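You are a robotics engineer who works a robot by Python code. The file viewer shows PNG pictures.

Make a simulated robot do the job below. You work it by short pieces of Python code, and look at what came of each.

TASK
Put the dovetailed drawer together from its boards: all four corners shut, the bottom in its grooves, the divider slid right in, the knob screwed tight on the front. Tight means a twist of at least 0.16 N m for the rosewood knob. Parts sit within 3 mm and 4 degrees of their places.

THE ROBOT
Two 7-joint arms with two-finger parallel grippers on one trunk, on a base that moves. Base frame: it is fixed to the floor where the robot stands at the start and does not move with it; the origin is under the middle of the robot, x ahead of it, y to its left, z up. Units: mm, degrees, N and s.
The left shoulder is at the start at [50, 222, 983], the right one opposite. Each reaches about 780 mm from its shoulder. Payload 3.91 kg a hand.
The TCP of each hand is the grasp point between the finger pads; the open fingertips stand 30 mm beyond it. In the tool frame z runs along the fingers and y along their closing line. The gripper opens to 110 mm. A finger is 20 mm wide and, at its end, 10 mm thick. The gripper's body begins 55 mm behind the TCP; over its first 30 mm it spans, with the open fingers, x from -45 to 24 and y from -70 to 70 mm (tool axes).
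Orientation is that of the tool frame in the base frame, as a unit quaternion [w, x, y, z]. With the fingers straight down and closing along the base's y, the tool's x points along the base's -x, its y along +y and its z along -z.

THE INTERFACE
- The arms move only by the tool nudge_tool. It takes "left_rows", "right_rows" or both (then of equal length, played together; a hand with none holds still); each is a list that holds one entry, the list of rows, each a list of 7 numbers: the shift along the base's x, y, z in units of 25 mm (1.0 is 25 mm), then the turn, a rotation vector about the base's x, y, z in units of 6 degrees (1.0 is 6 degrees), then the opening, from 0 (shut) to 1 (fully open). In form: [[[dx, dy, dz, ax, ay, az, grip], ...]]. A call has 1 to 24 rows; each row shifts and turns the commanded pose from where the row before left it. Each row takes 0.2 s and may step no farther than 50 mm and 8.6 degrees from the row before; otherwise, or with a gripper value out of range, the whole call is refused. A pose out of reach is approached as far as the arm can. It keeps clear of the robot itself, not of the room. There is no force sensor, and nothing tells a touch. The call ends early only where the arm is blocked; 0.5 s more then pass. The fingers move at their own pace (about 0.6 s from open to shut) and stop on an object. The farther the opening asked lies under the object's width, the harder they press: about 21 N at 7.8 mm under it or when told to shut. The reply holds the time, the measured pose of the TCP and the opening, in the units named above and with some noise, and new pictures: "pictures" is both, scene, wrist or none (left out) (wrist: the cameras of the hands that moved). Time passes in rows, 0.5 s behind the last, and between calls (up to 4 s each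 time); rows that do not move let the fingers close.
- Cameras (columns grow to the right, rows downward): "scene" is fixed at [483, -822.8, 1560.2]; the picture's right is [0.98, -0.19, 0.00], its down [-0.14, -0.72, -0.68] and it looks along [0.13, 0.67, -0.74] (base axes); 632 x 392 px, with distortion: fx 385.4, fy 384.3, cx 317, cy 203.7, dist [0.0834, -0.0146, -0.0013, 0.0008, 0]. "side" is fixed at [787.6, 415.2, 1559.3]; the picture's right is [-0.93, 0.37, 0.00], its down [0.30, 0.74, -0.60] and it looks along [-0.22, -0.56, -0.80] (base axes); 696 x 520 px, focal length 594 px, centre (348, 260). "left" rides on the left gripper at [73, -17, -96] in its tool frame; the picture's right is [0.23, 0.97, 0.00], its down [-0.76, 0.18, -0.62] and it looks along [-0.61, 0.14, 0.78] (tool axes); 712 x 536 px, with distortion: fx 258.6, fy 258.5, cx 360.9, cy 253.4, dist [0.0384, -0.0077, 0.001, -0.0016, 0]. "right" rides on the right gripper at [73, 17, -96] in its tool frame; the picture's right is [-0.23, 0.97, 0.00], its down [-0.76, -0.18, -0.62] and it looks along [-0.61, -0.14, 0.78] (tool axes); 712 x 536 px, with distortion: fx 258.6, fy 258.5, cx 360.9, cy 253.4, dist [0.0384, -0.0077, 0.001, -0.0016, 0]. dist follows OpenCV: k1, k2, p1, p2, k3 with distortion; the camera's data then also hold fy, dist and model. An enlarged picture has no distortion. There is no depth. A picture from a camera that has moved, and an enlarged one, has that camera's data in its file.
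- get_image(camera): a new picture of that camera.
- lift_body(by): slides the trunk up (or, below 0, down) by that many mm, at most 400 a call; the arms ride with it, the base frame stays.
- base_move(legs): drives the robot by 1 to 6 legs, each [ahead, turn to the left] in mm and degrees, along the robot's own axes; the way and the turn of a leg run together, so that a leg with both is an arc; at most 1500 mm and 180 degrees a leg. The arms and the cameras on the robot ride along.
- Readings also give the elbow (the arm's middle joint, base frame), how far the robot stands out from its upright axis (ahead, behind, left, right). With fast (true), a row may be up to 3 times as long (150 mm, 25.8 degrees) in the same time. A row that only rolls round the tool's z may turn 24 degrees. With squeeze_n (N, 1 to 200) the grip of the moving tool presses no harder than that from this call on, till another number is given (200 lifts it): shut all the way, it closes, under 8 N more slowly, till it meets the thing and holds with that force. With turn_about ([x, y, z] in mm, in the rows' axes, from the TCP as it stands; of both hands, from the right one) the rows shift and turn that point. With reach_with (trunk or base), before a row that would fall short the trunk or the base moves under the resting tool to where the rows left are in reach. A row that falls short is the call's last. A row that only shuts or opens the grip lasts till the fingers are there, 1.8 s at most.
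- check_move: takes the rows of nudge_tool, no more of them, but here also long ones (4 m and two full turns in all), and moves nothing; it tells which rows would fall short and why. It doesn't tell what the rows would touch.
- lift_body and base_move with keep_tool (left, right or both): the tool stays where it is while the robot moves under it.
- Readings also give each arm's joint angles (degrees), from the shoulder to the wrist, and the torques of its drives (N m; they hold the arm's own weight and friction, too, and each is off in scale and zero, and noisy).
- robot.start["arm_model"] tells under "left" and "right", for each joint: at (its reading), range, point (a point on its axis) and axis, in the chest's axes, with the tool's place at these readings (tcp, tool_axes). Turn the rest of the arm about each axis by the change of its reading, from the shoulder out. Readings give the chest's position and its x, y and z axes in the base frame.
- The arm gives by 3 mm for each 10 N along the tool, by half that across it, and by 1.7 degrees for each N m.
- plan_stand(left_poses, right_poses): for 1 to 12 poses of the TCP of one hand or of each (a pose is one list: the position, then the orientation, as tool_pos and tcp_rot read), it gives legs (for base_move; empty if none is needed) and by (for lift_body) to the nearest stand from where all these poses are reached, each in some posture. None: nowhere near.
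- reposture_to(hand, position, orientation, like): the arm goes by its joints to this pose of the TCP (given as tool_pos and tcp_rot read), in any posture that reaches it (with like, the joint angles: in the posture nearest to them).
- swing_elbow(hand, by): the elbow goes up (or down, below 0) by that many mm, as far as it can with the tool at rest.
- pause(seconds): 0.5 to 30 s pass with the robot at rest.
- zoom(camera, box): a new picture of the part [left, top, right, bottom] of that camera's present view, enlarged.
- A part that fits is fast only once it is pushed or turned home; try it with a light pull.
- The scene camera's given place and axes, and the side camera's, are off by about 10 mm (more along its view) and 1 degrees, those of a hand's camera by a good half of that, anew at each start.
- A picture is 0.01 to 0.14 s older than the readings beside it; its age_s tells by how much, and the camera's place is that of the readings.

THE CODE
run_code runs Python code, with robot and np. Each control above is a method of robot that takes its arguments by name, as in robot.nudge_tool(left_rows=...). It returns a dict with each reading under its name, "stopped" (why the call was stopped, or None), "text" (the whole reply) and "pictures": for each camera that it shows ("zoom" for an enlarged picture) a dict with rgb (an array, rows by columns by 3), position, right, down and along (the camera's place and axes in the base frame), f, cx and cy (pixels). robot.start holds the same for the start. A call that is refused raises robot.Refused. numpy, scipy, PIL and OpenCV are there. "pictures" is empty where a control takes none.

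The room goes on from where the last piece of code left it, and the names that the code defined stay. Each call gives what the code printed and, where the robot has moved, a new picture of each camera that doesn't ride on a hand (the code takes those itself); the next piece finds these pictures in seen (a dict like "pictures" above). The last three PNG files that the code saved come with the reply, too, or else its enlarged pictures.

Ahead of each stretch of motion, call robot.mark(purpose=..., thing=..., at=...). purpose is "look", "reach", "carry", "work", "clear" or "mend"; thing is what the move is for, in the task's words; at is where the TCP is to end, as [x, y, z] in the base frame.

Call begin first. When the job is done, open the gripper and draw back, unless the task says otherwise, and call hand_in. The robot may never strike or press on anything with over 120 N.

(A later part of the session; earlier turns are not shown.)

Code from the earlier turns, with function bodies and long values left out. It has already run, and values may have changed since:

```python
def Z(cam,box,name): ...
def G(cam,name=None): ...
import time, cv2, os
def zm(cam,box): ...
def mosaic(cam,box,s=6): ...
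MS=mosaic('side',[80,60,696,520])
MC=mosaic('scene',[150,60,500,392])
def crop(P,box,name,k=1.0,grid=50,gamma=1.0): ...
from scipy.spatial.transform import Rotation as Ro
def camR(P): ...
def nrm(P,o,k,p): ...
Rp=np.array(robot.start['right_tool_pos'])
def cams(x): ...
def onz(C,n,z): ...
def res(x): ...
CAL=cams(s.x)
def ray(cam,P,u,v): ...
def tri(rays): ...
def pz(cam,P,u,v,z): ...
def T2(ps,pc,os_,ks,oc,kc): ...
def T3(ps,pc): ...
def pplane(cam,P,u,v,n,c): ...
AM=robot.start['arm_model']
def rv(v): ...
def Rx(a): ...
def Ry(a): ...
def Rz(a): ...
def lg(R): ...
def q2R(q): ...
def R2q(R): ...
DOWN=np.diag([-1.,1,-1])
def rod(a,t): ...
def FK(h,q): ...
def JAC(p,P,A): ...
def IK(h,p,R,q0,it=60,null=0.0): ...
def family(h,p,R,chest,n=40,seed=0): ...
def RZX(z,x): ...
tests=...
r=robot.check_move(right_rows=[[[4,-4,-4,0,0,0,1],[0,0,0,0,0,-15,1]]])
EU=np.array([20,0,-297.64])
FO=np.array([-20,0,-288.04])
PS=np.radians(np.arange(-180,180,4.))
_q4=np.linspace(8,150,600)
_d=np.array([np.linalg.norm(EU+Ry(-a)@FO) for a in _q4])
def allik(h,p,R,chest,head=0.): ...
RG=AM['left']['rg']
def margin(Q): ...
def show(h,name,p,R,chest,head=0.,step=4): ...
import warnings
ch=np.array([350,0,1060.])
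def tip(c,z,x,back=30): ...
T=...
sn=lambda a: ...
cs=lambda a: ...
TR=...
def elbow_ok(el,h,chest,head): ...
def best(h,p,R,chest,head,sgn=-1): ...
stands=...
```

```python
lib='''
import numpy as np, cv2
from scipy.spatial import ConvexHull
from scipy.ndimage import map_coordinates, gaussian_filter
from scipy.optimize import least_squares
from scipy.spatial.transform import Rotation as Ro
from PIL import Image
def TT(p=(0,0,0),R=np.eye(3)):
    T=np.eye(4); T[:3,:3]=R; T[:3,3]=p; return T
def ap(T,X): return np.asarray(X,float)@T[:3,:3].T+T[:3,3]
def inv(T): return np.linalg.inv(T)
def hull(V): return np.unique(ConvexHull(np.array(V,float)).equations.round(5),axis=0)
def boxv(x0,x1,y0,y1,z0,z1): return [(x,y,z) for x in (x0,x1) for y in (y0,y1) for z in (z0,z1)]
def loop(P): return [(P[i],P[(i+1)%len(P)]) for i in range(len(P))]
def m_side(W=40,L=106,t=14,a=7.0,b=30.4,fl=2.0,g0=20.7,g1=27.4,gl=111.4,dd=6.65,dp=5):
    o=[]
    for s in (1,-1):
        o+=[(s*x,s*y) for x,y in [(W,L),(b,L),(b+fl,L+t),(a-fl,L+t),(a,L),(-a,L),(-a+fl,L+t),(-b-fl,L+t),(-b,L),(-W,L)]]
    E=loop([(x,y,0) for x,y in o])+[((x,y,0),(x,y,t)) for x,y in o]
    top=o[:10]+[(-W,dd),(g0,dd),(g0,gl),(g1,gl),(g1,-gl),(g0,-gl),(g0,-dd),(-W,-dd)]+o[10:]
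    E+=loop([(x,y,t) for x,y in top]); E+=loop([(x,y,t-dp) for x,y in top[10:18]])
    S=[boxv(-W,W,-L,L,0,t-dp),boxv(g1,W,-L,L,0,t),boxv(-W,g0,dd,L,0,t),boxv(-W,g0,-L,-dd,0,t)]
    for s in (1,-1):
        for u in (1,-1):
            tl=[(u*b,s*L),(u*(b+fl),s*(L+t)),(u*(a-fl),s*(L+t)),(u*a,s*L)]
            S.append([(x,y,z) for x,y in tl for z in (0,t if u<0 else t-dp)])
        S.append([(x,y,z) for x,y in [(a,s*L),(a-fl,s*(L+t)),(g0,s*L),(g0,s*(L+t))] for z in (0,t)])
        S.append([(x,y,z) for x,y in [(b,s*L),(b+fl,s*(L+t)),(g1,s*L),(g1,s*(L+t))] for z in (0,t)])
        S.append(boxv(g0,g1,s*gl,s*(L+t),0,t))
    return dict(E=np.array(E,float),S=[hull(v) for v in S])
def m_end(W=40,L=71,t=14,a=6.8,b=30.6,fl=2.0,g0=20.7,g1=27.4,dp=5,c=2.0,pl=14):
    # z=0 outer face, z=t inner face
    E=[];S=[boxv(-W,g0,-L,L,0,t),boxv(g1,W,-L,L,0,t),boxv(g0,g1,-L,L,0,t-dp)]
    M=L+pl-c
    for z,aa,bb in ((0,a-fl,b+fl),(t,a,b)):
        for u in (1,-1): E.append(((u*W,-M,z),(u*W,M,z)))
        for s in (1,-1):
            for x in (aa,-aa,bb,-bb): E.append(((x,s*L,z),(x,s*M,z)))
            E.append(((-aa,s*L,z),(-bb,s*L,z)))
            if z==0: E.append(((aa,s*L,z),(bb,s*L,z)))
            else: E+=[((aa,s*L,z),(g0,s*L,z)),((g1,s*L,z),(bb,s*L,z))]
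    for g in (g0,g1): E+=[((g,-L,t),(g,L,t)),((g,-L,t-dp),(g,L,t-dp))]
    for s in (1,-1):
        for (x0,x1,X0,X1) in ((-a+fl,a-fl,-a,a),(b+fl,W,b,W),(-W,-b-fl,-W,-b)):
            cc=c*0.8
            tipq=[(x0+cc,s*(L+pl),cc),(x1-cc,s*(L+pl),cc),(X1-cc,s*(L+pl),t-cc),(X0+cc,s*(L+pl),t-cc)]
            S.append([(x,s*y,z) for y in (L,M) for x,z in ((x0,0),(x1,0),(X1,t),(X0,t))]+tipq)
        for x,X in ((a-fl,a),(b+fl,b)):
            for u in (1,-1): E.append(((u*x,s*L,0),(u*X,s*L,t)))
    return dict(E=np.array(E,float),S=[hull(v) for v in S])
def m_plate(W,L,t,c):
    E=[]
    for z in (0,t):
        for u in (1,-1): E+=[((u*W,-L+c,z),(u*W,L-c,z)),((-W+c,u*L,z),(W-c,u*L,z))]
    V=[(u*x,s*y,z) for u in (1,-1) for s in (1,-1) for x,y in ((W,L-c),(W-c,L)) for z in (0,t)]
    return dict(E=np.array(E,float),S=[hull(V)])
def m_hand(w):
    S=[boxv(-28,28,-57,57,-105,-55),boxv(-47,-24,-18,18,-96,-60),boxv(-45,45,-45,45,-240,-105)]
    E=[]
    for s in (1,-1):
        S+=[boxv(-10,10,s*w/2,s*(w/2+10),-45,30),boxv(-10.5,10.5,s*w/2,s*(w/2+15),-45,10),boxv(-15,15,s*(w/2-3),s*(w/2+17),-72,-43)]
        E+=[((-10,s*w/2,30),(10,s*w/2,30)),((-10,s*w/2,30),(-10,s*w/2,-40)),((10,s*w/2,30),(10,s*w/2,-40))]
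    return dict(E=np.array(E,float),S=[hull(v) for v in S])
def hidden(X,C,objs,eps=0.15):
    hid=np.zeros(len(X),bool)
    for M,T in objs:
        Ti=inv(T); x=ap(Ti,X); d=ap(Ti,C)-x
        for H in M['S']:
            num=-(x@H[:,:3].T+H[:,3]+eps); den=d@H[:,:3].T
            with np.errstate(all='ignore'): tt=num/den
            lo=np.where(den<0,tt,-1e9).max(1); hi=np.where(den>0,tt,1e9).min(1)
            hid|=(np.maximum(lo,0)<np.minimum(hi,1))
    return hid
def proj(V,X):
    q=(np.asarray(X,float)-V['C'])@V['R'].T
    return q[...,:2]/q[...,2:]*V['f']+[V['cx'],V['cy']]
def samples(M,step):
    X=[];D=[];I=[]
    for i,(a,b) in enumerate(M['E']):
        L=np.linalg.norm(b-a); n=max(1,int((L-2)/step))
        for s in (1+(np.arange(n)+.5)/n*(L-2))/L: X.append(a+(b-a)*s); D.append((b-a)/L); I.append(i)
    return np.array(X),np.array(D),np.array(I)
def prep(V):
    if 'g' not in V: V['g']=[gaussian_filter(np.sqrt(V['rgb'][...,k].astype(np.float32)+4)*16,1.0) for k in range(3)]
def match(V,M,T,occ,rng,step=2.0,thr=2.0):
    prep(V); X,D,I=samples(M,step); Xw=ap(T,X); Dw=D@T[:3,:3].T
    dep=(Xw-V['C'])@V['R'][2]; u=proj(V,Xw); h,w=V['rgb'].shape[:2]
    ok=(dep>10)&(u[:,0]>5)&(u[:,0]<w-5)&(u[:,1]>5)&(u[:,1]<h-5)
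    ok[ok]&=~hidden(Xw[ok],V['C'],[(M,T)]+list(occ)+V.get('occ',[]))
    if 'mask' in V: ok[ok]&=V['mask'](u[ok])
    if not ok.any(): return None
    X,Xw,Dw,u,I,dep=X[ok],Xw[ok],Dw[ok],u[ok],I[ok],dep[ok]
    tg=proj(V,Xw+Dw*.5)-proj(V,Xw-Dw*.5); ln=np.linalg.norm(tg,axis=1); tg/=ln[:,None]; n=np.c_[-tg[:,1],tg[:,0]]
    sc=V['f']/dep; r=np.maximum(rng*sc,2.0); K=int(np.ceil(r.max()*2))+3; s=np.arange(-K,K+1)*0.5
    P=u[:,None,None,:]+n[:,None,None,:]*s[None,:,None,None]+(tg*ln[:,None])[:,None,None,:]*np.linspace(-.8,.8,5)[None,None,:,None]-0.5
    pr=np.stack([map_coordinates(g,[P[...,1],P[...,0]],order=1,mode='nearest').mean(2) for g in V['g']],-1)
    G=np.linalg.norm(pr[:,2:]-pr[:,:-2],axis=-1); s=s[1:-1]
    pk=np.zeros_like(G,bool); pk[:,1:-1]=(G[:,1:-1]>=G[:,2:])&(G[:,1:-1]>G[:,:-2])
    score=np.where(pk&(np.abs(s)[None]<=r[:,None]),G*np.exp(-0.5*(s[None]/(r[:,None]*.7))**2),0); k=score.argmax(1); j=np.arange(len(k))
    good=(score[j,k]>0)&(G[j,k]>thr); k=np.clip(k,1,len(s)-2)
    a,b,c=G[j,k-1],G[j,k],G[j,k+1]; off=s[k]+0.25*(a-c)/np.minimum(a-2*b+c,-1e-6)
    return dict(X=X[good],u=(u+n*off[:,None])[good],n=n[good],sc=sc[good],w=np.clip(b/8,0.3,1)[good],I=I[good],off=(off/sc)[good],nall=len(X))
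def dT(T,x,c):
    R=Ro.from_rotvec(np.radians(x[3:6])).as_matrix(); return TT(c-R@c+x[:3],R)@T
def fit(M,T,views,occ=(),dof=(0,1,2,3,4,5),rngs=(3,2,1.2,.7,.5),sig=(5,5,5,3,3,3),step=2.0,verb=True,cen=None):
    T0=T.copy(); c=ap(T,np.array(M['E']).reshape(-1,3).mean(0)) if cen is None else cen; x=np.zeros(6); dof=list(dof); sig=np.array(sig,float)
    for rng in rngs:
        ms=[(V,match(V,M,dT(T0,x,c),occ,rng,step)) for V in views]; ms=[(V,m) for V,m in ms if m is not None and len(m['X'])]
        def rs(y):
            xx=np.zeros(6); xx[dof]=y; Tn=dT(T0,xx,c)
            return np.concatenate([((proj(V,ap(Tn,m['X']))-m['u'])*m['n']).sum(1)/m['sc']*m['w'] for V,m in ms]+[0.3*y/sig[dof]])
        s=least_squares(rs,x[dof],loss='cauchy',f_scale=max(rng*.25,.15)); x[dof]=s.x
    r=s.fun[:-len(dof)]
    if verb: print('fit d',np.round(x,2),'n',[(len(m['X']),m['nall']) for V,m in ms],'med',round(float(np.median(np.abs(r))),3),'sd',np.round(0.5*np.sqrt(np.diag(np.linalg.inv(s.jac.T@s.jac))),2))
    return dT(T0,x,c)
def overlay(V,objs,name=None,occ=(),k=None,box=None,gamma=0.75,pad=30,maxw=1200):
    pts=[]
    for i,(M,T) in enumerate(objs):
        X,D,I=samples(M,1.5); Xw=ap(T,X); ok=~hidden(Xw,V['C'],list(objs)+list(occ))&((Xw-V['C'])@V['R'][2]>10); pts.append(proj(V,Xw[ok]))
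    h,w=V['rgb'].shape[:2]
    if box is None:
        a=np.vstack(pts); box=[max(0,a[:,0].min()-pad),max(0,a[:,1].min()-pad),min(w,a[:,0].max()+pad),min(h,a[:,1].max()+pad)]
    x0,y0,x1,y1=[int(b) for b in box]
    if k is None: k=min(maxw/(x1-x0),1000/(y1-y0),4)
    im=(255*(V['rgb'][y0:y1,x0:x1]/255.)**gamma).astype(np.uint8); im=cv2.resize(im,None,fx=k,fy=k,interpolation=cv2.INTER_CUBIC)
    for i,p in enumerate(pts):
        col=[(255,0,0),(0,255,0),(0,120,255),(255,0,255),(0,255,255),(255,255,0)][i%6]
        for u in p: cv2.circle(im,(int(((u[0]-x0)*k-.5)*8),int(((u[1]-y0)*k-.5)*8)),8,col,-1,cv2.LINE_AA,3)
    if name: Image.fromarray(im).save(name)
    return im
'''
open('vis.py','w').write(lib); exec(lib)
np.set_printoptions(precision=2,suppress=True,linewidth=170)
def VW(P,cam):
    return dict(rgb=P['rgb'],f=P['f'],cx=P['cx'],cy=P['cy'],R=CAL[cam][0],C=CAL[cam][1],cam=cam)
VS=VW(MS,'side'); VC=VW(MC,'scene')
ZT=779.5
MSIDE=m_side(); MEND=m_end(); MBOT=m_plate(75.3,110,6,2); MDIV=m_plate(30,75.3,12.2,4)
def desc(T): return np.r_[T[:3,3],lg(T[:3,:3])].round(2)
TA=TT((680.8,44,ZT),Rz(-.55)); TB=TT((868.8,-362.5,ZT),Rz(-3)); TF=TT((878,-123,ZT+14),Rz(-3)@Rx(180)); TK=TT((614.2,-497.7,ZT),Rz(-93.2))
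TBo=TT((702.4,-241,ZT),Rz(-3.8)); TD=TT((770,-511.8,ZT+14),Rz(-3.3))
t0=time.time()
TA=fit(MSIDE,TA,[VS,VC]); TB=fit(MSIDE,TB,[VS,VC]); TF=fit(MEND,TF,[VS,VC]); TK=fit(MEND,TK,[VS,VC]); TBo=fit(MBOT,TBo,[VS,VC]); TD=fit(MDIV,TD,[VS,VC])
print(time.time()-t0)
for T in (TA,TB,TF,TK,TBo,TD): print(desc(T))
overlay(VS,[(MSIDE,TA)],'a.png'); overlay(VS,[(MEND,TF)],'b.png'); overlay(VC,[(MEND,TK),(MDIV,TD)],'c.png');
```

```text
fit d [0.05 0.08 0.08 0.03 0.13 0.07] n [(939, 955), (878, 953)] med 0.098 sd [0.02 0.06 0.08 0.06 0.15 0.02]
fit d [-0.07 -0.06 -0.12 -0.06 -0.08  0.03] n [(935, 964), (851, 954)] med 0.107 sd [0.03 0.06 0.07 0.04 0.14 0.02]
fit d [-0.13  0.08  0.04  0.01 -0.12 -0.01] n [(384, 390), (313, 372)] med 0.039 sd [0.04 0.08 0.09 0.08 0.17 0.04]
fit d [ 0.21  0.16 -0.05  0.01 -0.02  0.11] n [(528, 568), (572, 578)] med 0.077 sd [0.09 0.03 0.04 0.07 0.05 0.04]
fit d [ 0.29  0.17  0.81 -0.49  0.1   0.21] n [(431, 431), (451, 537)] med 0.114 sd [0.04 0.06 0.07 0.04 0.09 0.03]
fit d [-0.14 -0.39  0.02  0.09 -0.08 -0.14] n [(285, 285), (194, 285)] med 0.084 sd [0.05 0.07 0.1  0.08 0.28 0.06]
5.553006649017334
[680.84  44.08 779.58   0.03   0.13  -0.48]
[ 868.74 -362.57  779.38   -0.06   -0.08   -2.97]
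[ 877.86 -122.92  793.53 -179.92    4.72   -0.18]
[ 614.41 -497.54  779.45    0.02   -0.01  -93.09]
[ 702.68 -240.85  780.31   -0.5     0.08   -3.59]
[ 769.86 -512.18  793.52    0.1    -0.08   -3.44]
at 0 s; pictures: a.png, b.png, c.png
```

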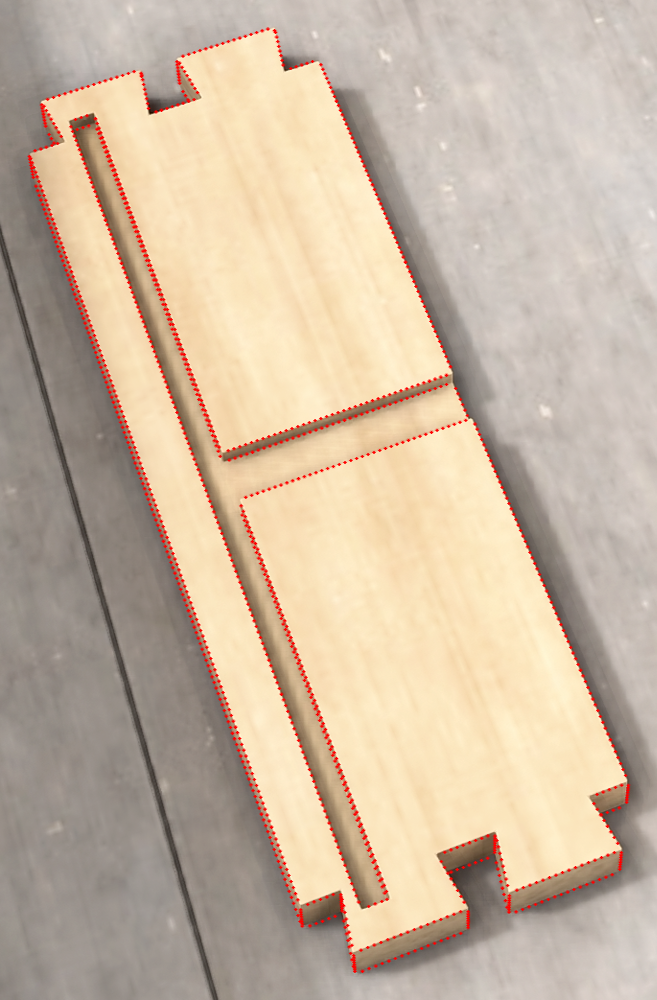

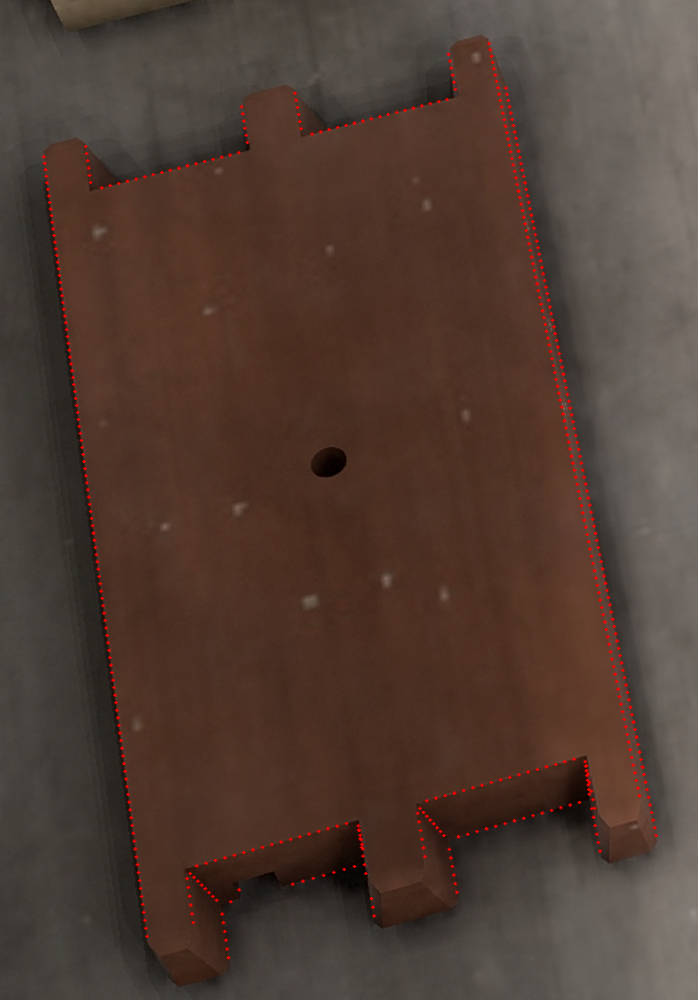

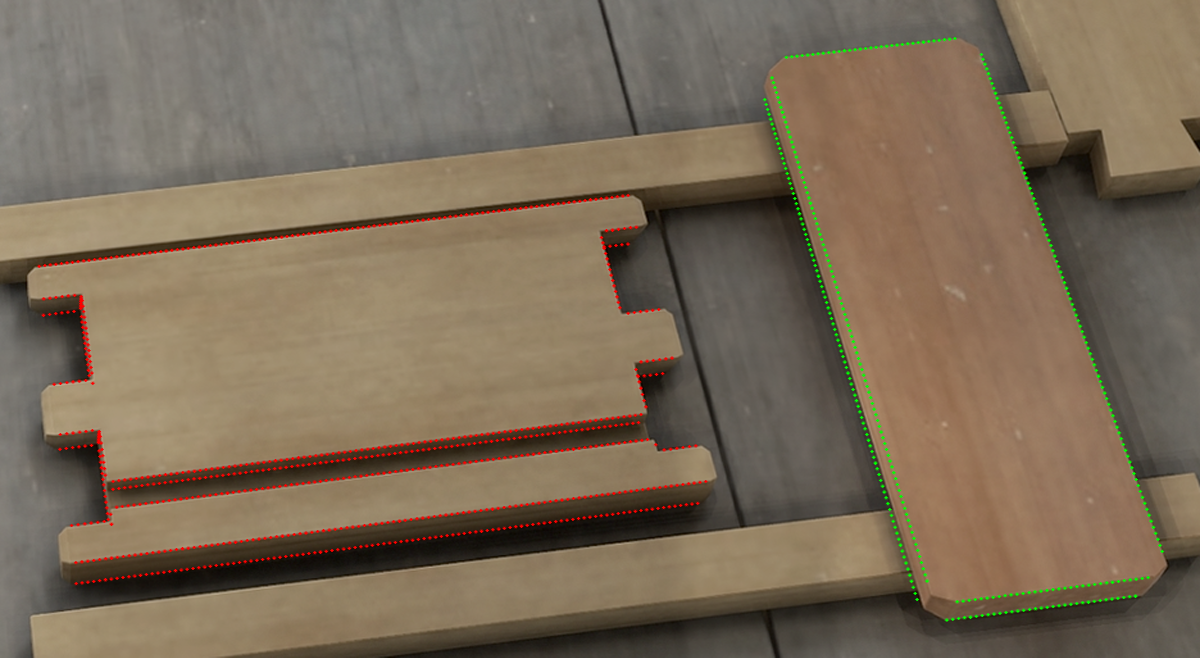

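```python
TBo=TT((702.68,-240.85,ZT),Rz(-3.59))
def tiles(items,name,half=14,px=400,gamma=.8,cols=3):
    ims=[]
    for V,X,objs in items:
        u=proj(V,X); s=V['f']/((np.array(X)-V['C'])@V['R'][2])*half
        b=[int(u[0]-s),int(u[1]-s),int(u[0]-s)+int(2*s),int(u[1]-s)+int(2*s)]
        h,w=V['rgb'].shape[:2]; b=[max(b[0],0),max(b[1],0),min(b[2],w),min(b[3],h)]
        im=overlay(V,objs,box=b,k=px/int(2*s),gamma=gamma); o=np.zeros((px,px,3),np.uint8); o[:min(px,im.shape[0]),:min(px,im.shape[1])]=im[:px,:px]; ims.append(o)
    while len(ims)%cols: ims.append(np.zeros((px,px,3),np.uint8))
    Image.fromarray(np.vstack([np.hstack(ims[i:i+cols]) for i in range(0,len(ims),cols)])).save(name)
o=[(MBOT,TBo)]
tiles([(V,ap(TBo,(u*72,s*107,3)),o) for V in (VS,VC) for u in (1,-1) for s in (1,-1)],'a.png',half=12,px=340,cols=4)
o=[(MDIV,TD)]
tiles([(V,ap(TD,(u*25,s*72,6)),o) for V in (VS,VC) for u in (1,-1) for s in (1,-1)],'b.png',half=14,px=340,cols=4)
```

```text
at 0 s; pictures: a.png, b.png
```

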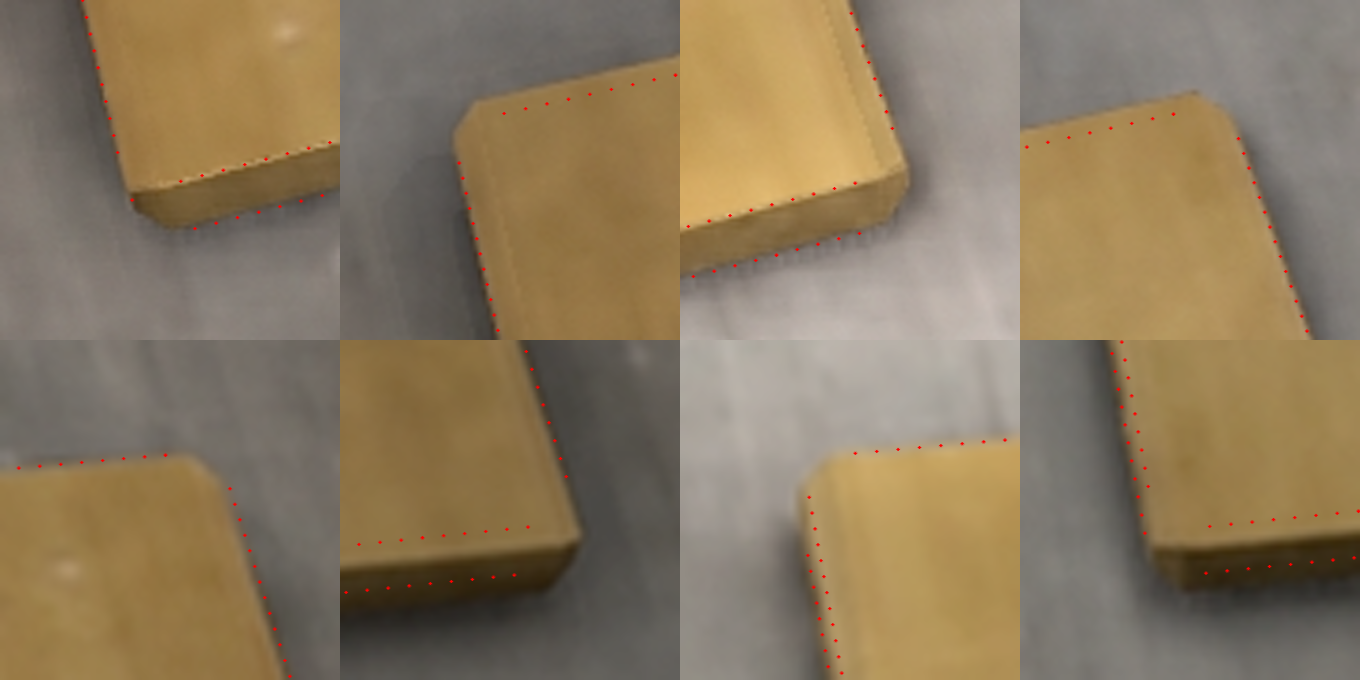

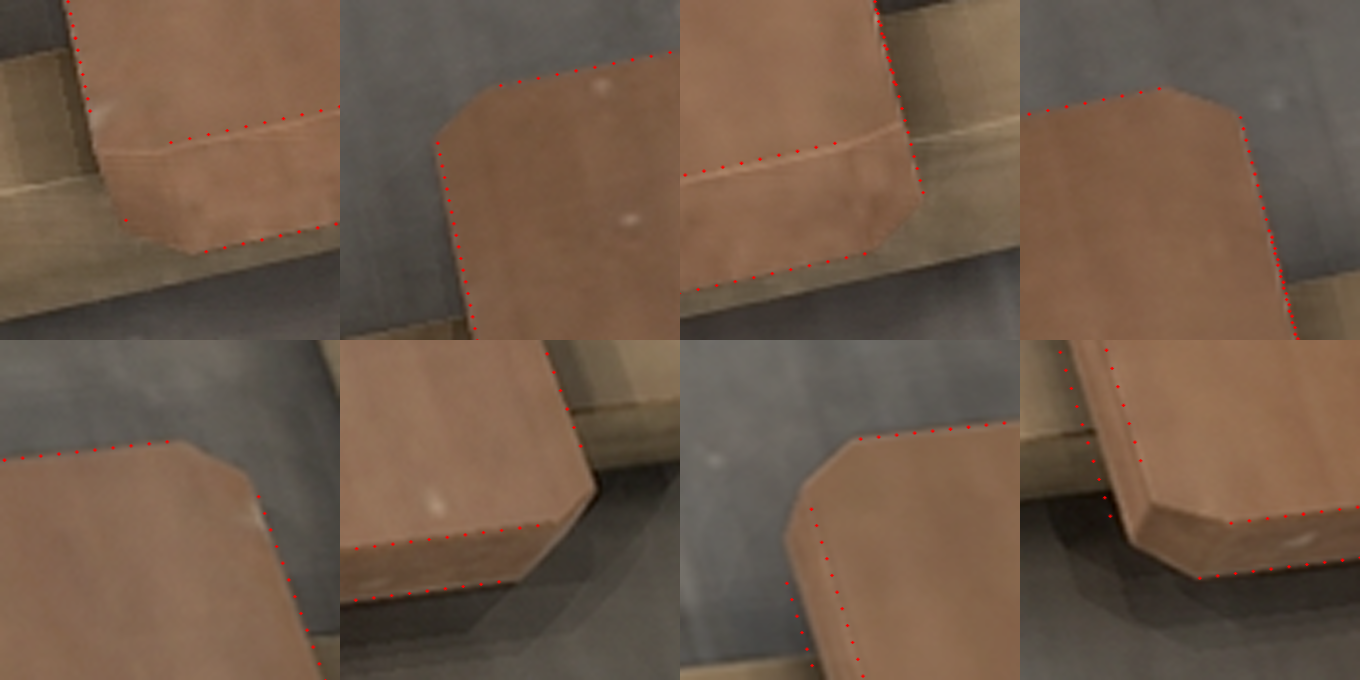

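```python
def m_plate(W,L,t,c,b):
    E=[]
    for z,zz in ((0,b),(t,t-b)):
        for u in (1,-1): E+=[((u*W,-L+b,zz),(u*W,L-b,zz)),((-W+c,u*L,z),(W-c,u*L,z))]
    V=[(u*(W-c),s*L,z) for u in (1,-1) for s in (1,-1) for z in (0,t)]+[(u*W,s*(L-b),z) for u in (1,-1) for s in (1,-1) for z in (b,t-b)]
    return dict(E=np.array(E,float),S=[hull(V)])
def fitdims(mk,p0,T,views,free):
    p=np.array(p0,float)
    for it in range(3):
        M=mk(*p); T=fit(M,T,views,dof=(0,1,5),rngs=(1.2,.8),verb=False)
        ms=[(V,match(V,M,T,(),.8)) for V in views]
        def rs(y):
            pp=p.copy(); pp[free]=y[3:]; M2=mk(*pp); Tn=dT(T,np.array([y[0],y[1],0,0,0,y[2]]),T[:3,3]); out=[]
            for V,m in ms:
                a,b=M['E'][m['I'],0],M['E'][m['I'],1]; s=(np.linalg.norm(m['X']-a,axis=1)/np.linalg.norm(b-a,axis=1))[:,None]
                X=M2['E'][m['I'],0]*(1-s)+M2['E'][m['I'],1]*s
                out.append(((proj(V,ap(Tn,X))-m['u'])*m['n']).sum(1)/m['sc']*m['w'])
            return np.concatenate(out)
        s=least_squares(rs,np.r_[0,0,0,p[free]],loss='cauchy',f_scale=.2); p[free]=s.x[3:]; T=dT(T,np.array([s.x[0],s.x[1],0,0,0,s.x[2]]),T[:3,3])
    print(p,desc(T),np.median(np.abs(s.fun))); return p,T
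pb,TBo=fitdims(m_plate,[75.6,110.8,5.8,2,1.3],TT((702.6,-241.5,ZT),Rz(-3.59)),[VS,VC],[0,1,2,4]); MBOT=m_plate(*pb)
pd_,TD=fitdims(m_plate,[30,75.3,12.2,5,2],TT((769.86,-512.18,ZT+14),Rz(-3.44)),[VS,VC],[0,1,2,4]); MDIV=m_plate(*pd_)
ps_,TA=fitdims(m_side,[40,106,14,7,30.4,2,20.7,27.4,111.4,6.65,5],TT((680.84,44.08,ZT),Rz(-.48)),[VS,VC],list(range(11))); 
pk_,TK=fitdims(m_end,[40,71,14,6.8,30.6,2,20.7,27.4,5],TT((614.41,-497.54,ZT),Rz(-93.09)),[VS,VC],list(range(9)))
def circ(r,z,n=32): return loop([(r*np.cos(a),r*np.sin(a),z) for a in np.arange(n)*2*np.pi/n])
def m_knob(r=17,z0=19,z1=28,rb=11):
    ring=lambda r,z:[(r*np.cos(a),r*np.sin(a),z) for a in np.arange(24)*2*np.pi/24]
    return dict(E=np.array(circ(r,z0,24)+circ(r,z1,24)+circ(rb,0,16)),S=[hull(ring(r,z0)+ring(r,z1)+[(0,0,z1+2.5)]),hull(ring(rb,0)+ring(6,8))])
MKN=m_knob(); TKn=TT((877.5,107.5,ZT+14))
tiles([(V,ap(TKn,(0,0,15)),[(MKN,TKn)]) for V in (VS,VC)],'a.png',half=32,px=640,cols=2,gamma=.5)
o=[(MBOT,TBo)]
tiles([(V,ap(TBo,(u*72,s*107,3)),o) for V in (VS,VC) for u in (1,-1) for s in (1,-1)],'b.png',half=12,px=340,cols=4)
```

```text
[ 75.53 110.87   5.93   2.     1.74] [ 702.57 -241.72  779.5     0.      0.     -3.59] 0.06779796324732018
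[30.3  75.31 12.3   5.    2.28] [ 770.2  -512.22  793.5     0.      0.     -3.44] 0.09923414048040755
[ 39.89 105.7   14.08   7.33  30.17   2.43  20.51  27.45 111.53   6.54   4.73] [680.87  44.03 779.5    0.     0.    -0.49] 0.051738029886324366
[39.92 70.88 13.94  6.89 30.67  2.53 20.59 27.5   5.46] [ 614.37 -497.56  779.5    -0.     -0.    -93.08] 0.05937018393165775
at 0 s; pictures: a.png, b.png
```

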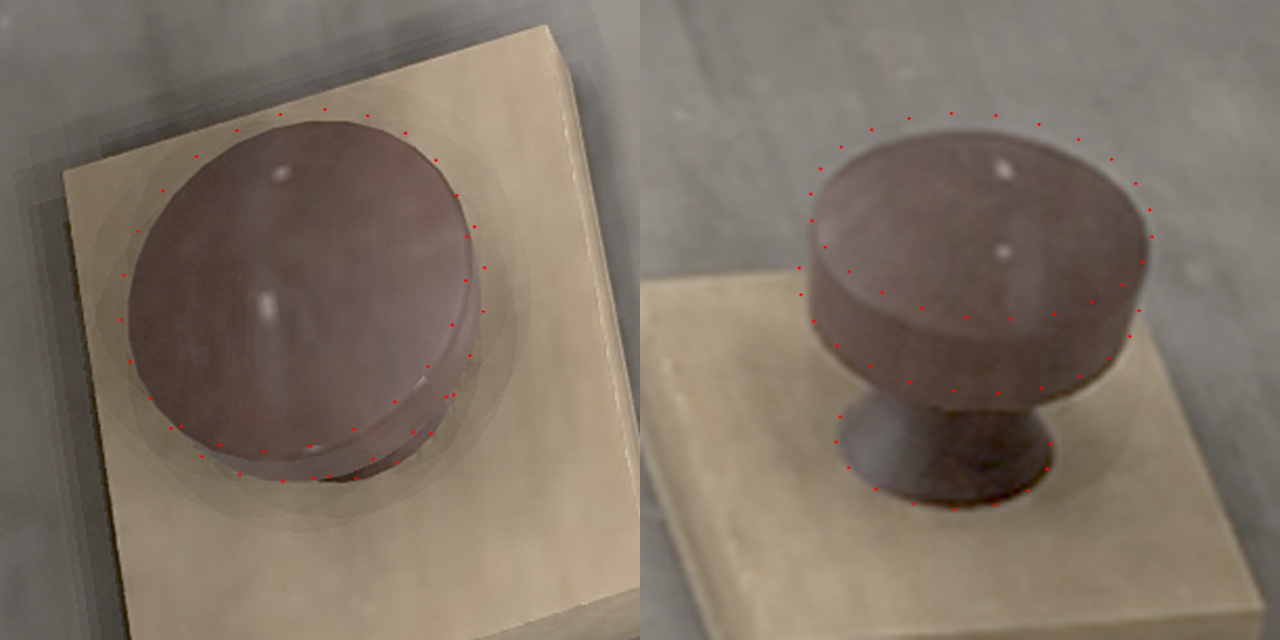

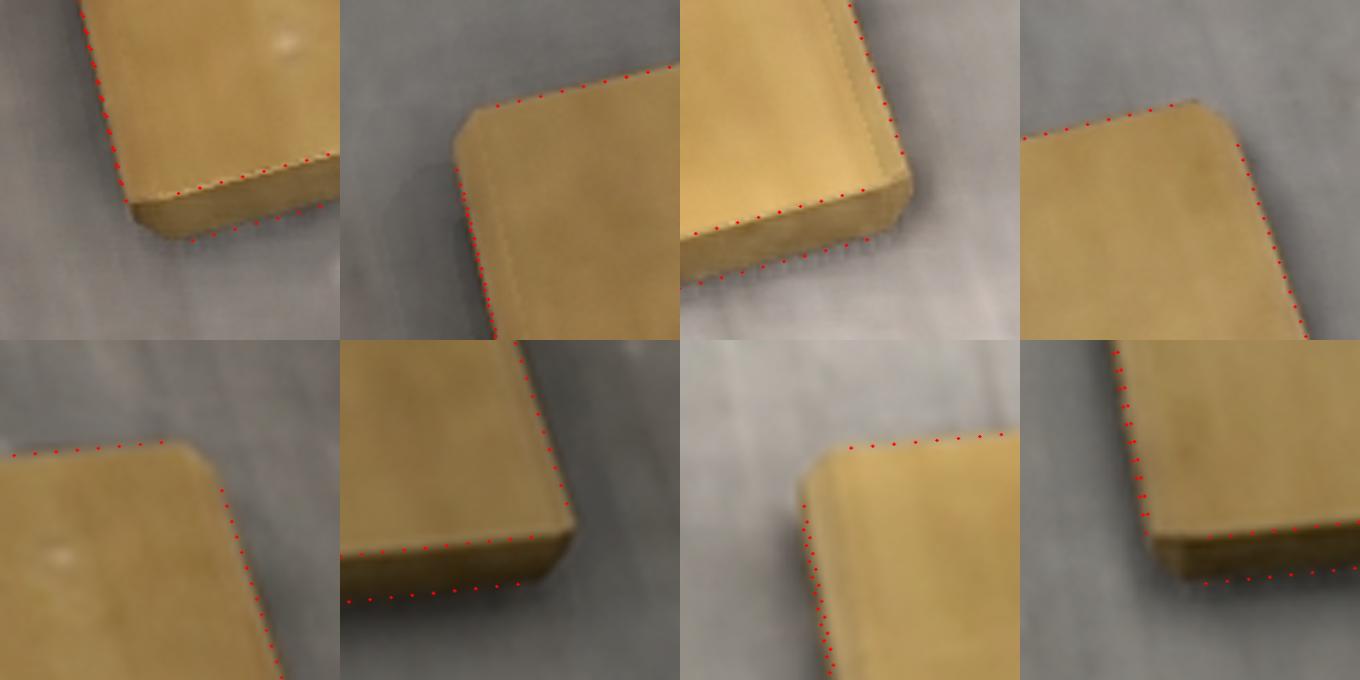

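```python
MSIDE=m_side(39.95,105.75,14,7.35,30.15,2.45,20.5,27.5,111.5,6.55,5); MEND=m_end(39.95,70.9,14,6.9,30.65,2.5,20.5,27.5,5.3)
MKN=m_knob(16.5,17.3,26.3,11)
NOM={'left':(np.array([73,-17,-96.]),),'right':(np.array([73,17,-96.]),)}
def nomcam(h):
    c=NOM[h][0]; P=robot.start['pictures'][h]; Rt=q2R(robot.start[h+'_tcp_rot'])
    a=np.array([-73,-c[1],94.]); a/=np.linalg.norm(a); r=np.array([-c[1],73,0.]); r/=np.linalg.norm(r)
    return np.array([r,np.cross(a,r),a]),c
for h in NOM: print(nomcam(h)[0], camR(robot.start['pictures'][h])@DOWN)
HM={h:mosaic(h,[80,150,640,400],s=3) for h in ('left','right')}
HC={h:nomcam(h) for h in NOM}
def HV(P,h):  # view in the tool frame
    return dict(rgb=P['rgb'],f=P['f'],cx=P['cx'],cy=P['cy'],R=HC[h][0],C=HC[h][1],cam=h)
for h,n in (('left','a.png'),('right','b.png')):
    V=HV(HM[h],h); overlay(V,[(m_hand(110),TT())],n,box=[0,0,V['rgb'].shape[1],V['rgb'].shape[0]],k=1,gamma=.6); print(V['rgb'].shape)
```

```text
[[ 0.23  0.97  0.  ]
 [-0.76  0.18 -0.62]
 [-0.61  0.14  0.78]] [[ 0.23  0.97  0.  ]
 [-0.76  0.18 -0.62]
 [-0.61  0.14  0.78]]
[[-0.23  0.97  0.  ]
 [-0.76 -0.18 -0.62]
 [-0.61 -0.14  0.78]] [[-0.23  0.97 -0.  ]
 [-0.76 -0.18 -0.62]
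 [-0.61 -0.14  0.78]]
(745, 1645, 3)
(745, 1645, 3)
at 0 s; pictures: a.png, b.png
```

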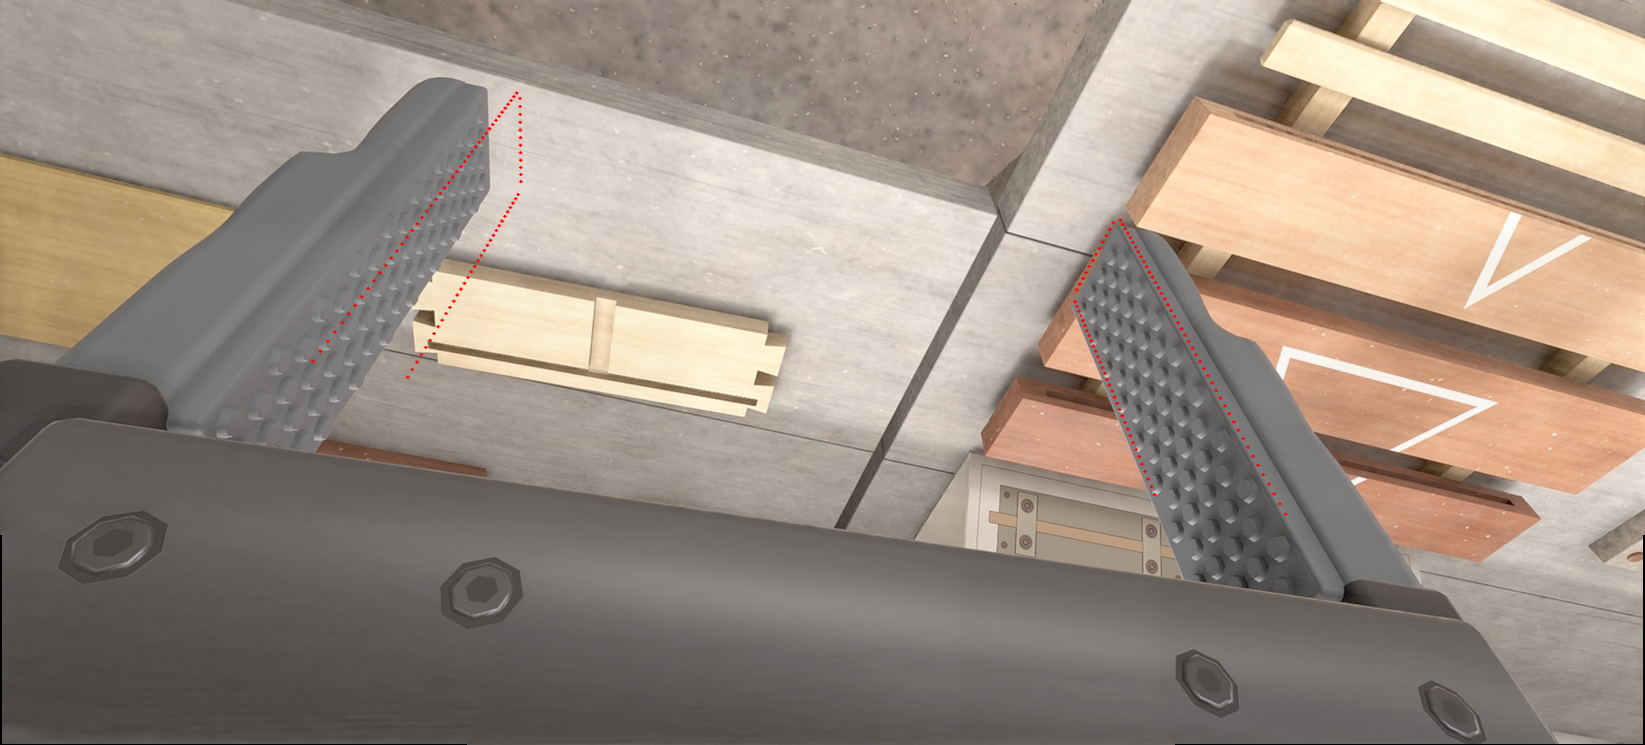

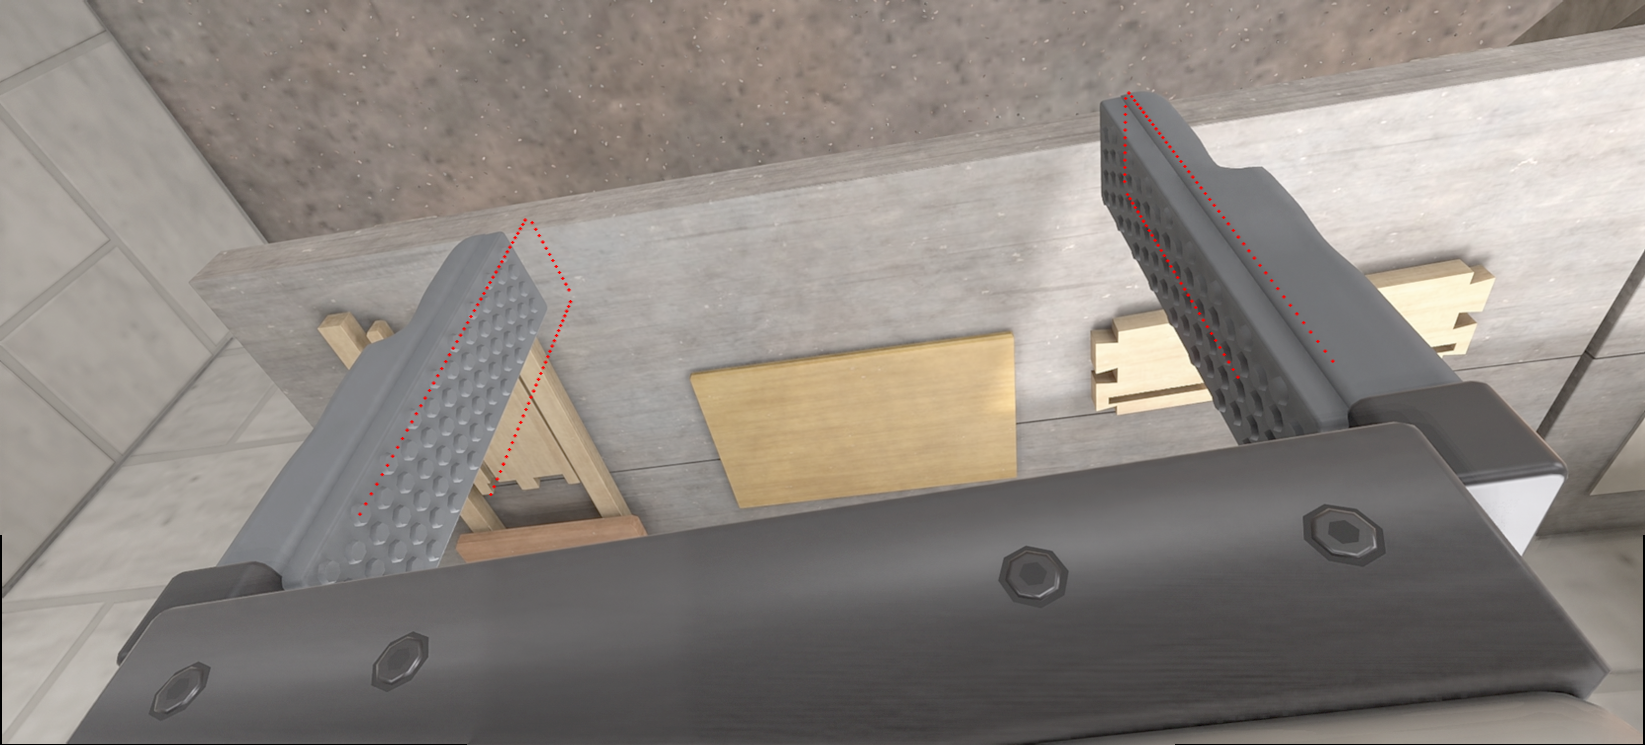

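```python
hp={'left':[(487,89),(490,189),(1117,217),(1073,302),(113,546),(481,592),(1207,683),(1452,711)],
    'right':[(506,235),(547,310),(1101,103),(1103,200),(180,689),(400,661),(1033,576),(1344,535)]}
def hcam(h,x):
    R,c=nomcam(h); return R@rv(x[:3]),c+x[3:6]
def toolpts(y): return np.array([(9.7,-55,30),(-9.7,-55,30),(9.7,55,30),(-9.7,55,30),(y[0],-y[1],y[3]),(y[0],-y[2],y[3]),(y[0],y[2],y[3]),(y[0],y[1],y[3])])
def r1(x):
    r=[]
    for i,h in enumerate(hp):
        R,c=hcam(h,x[6*i:6*i+6]); V=dict(HM[h],R=R,C=c); r+=list((proj(V,toolpts(x[12:]))-hp[h]).ravel()/2)+list(x[6*i:6*i+3]/.5)+list(x[6*i+3:6*i+6]/5)
    return np.r_[r,(x[12]-24.5)/1]
s=least_squares(r1,np.r_[np.zeros(12),24,45,25,-66]); print(s.x); print(np.sqrt(np.diag(np.linalg.inv(s.jac.T@s.jac)))); print(s.fun)
for i,h in enumerate(hp): HC[h]=hcam(h,s.x[6*i:6*i+6])
xh=s.x
def toolT(P,h):
    # tool pose that the picture's camera data imply
    R,c=nomcam(h); Rt=camR(P).T@R; return TT(np.array(P['position'])-Rt@c,Rt)
def HW(P,h,Tt=None,w=None):
    Tt=toolT(P,h) if Tt is None else Tt
    V=dict(rgb=P['rgb'],f=P['f'],cx=P['cx'],cy=P['cy'],R=HC[h][0]@Tt[:3,:3].T,C=ap(Tt,HC[h][1]),cam=h,Tt=Tt)
    if w is not None: V['occ']=[(m_hand(w),Tt)]
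    return V
MSTK=dict(E=np.array([e for e in loop([(0,0,14),(300,0,14),(300,15,14),(0,15,14)])]),S=[hull(boxv(0,300,0,15,0,14))])
for h,n in (('left','a.png'),('right','b.png')):
    V=HW(HM[h],h,w=110); print(desc(V['Tt']))
    overlay(V,[(MSIDE,TA),(MBOT,TBo),(MEND,TK),(MDIV,TD),(m_hand(110),V['Tt'])],n,box=[0,0,1645,745],k=1,gamma=.6)
```

```text
[  0.02   0.04   0.12  -2.66   3.03   6.53   0.3    0.15  -0.21   0.96   4.16   2.29  23.81  44.63  24.46 -63.33]
[0.1  0.31 0.15 0.65 0.35 0.5  0.13 0.32 0.17 0.67 0.48 0.52 0.66 0.55 0.32 0.5 ]
[-0.07 -1.47  0.32  0.25  0.38  1.5  -0.4   0.16  0.4   0.75 -0.58  0.08 -0.56 -1.11  0.69 -0.01  0.05  0.08  0.24 -0.53  0.61  1.31 -0.61 -1.33  1.72  0.16  0.17  0.44
 -0.21  0.43 -0.41  0.67  0.21 -0.15  0.12 -0.03 -0.28 -0.31  0.6   0.3  -0.42  0.19  0.83  0.46 -0.69]
[ 385.08  123.19 1092.39   -0.37  179.91   -0.1 ]
[ 354.45 -195.22 1076.98   -0.08  179.92    0.1 ]
at 0 s; pictures: a.png, b.png
```

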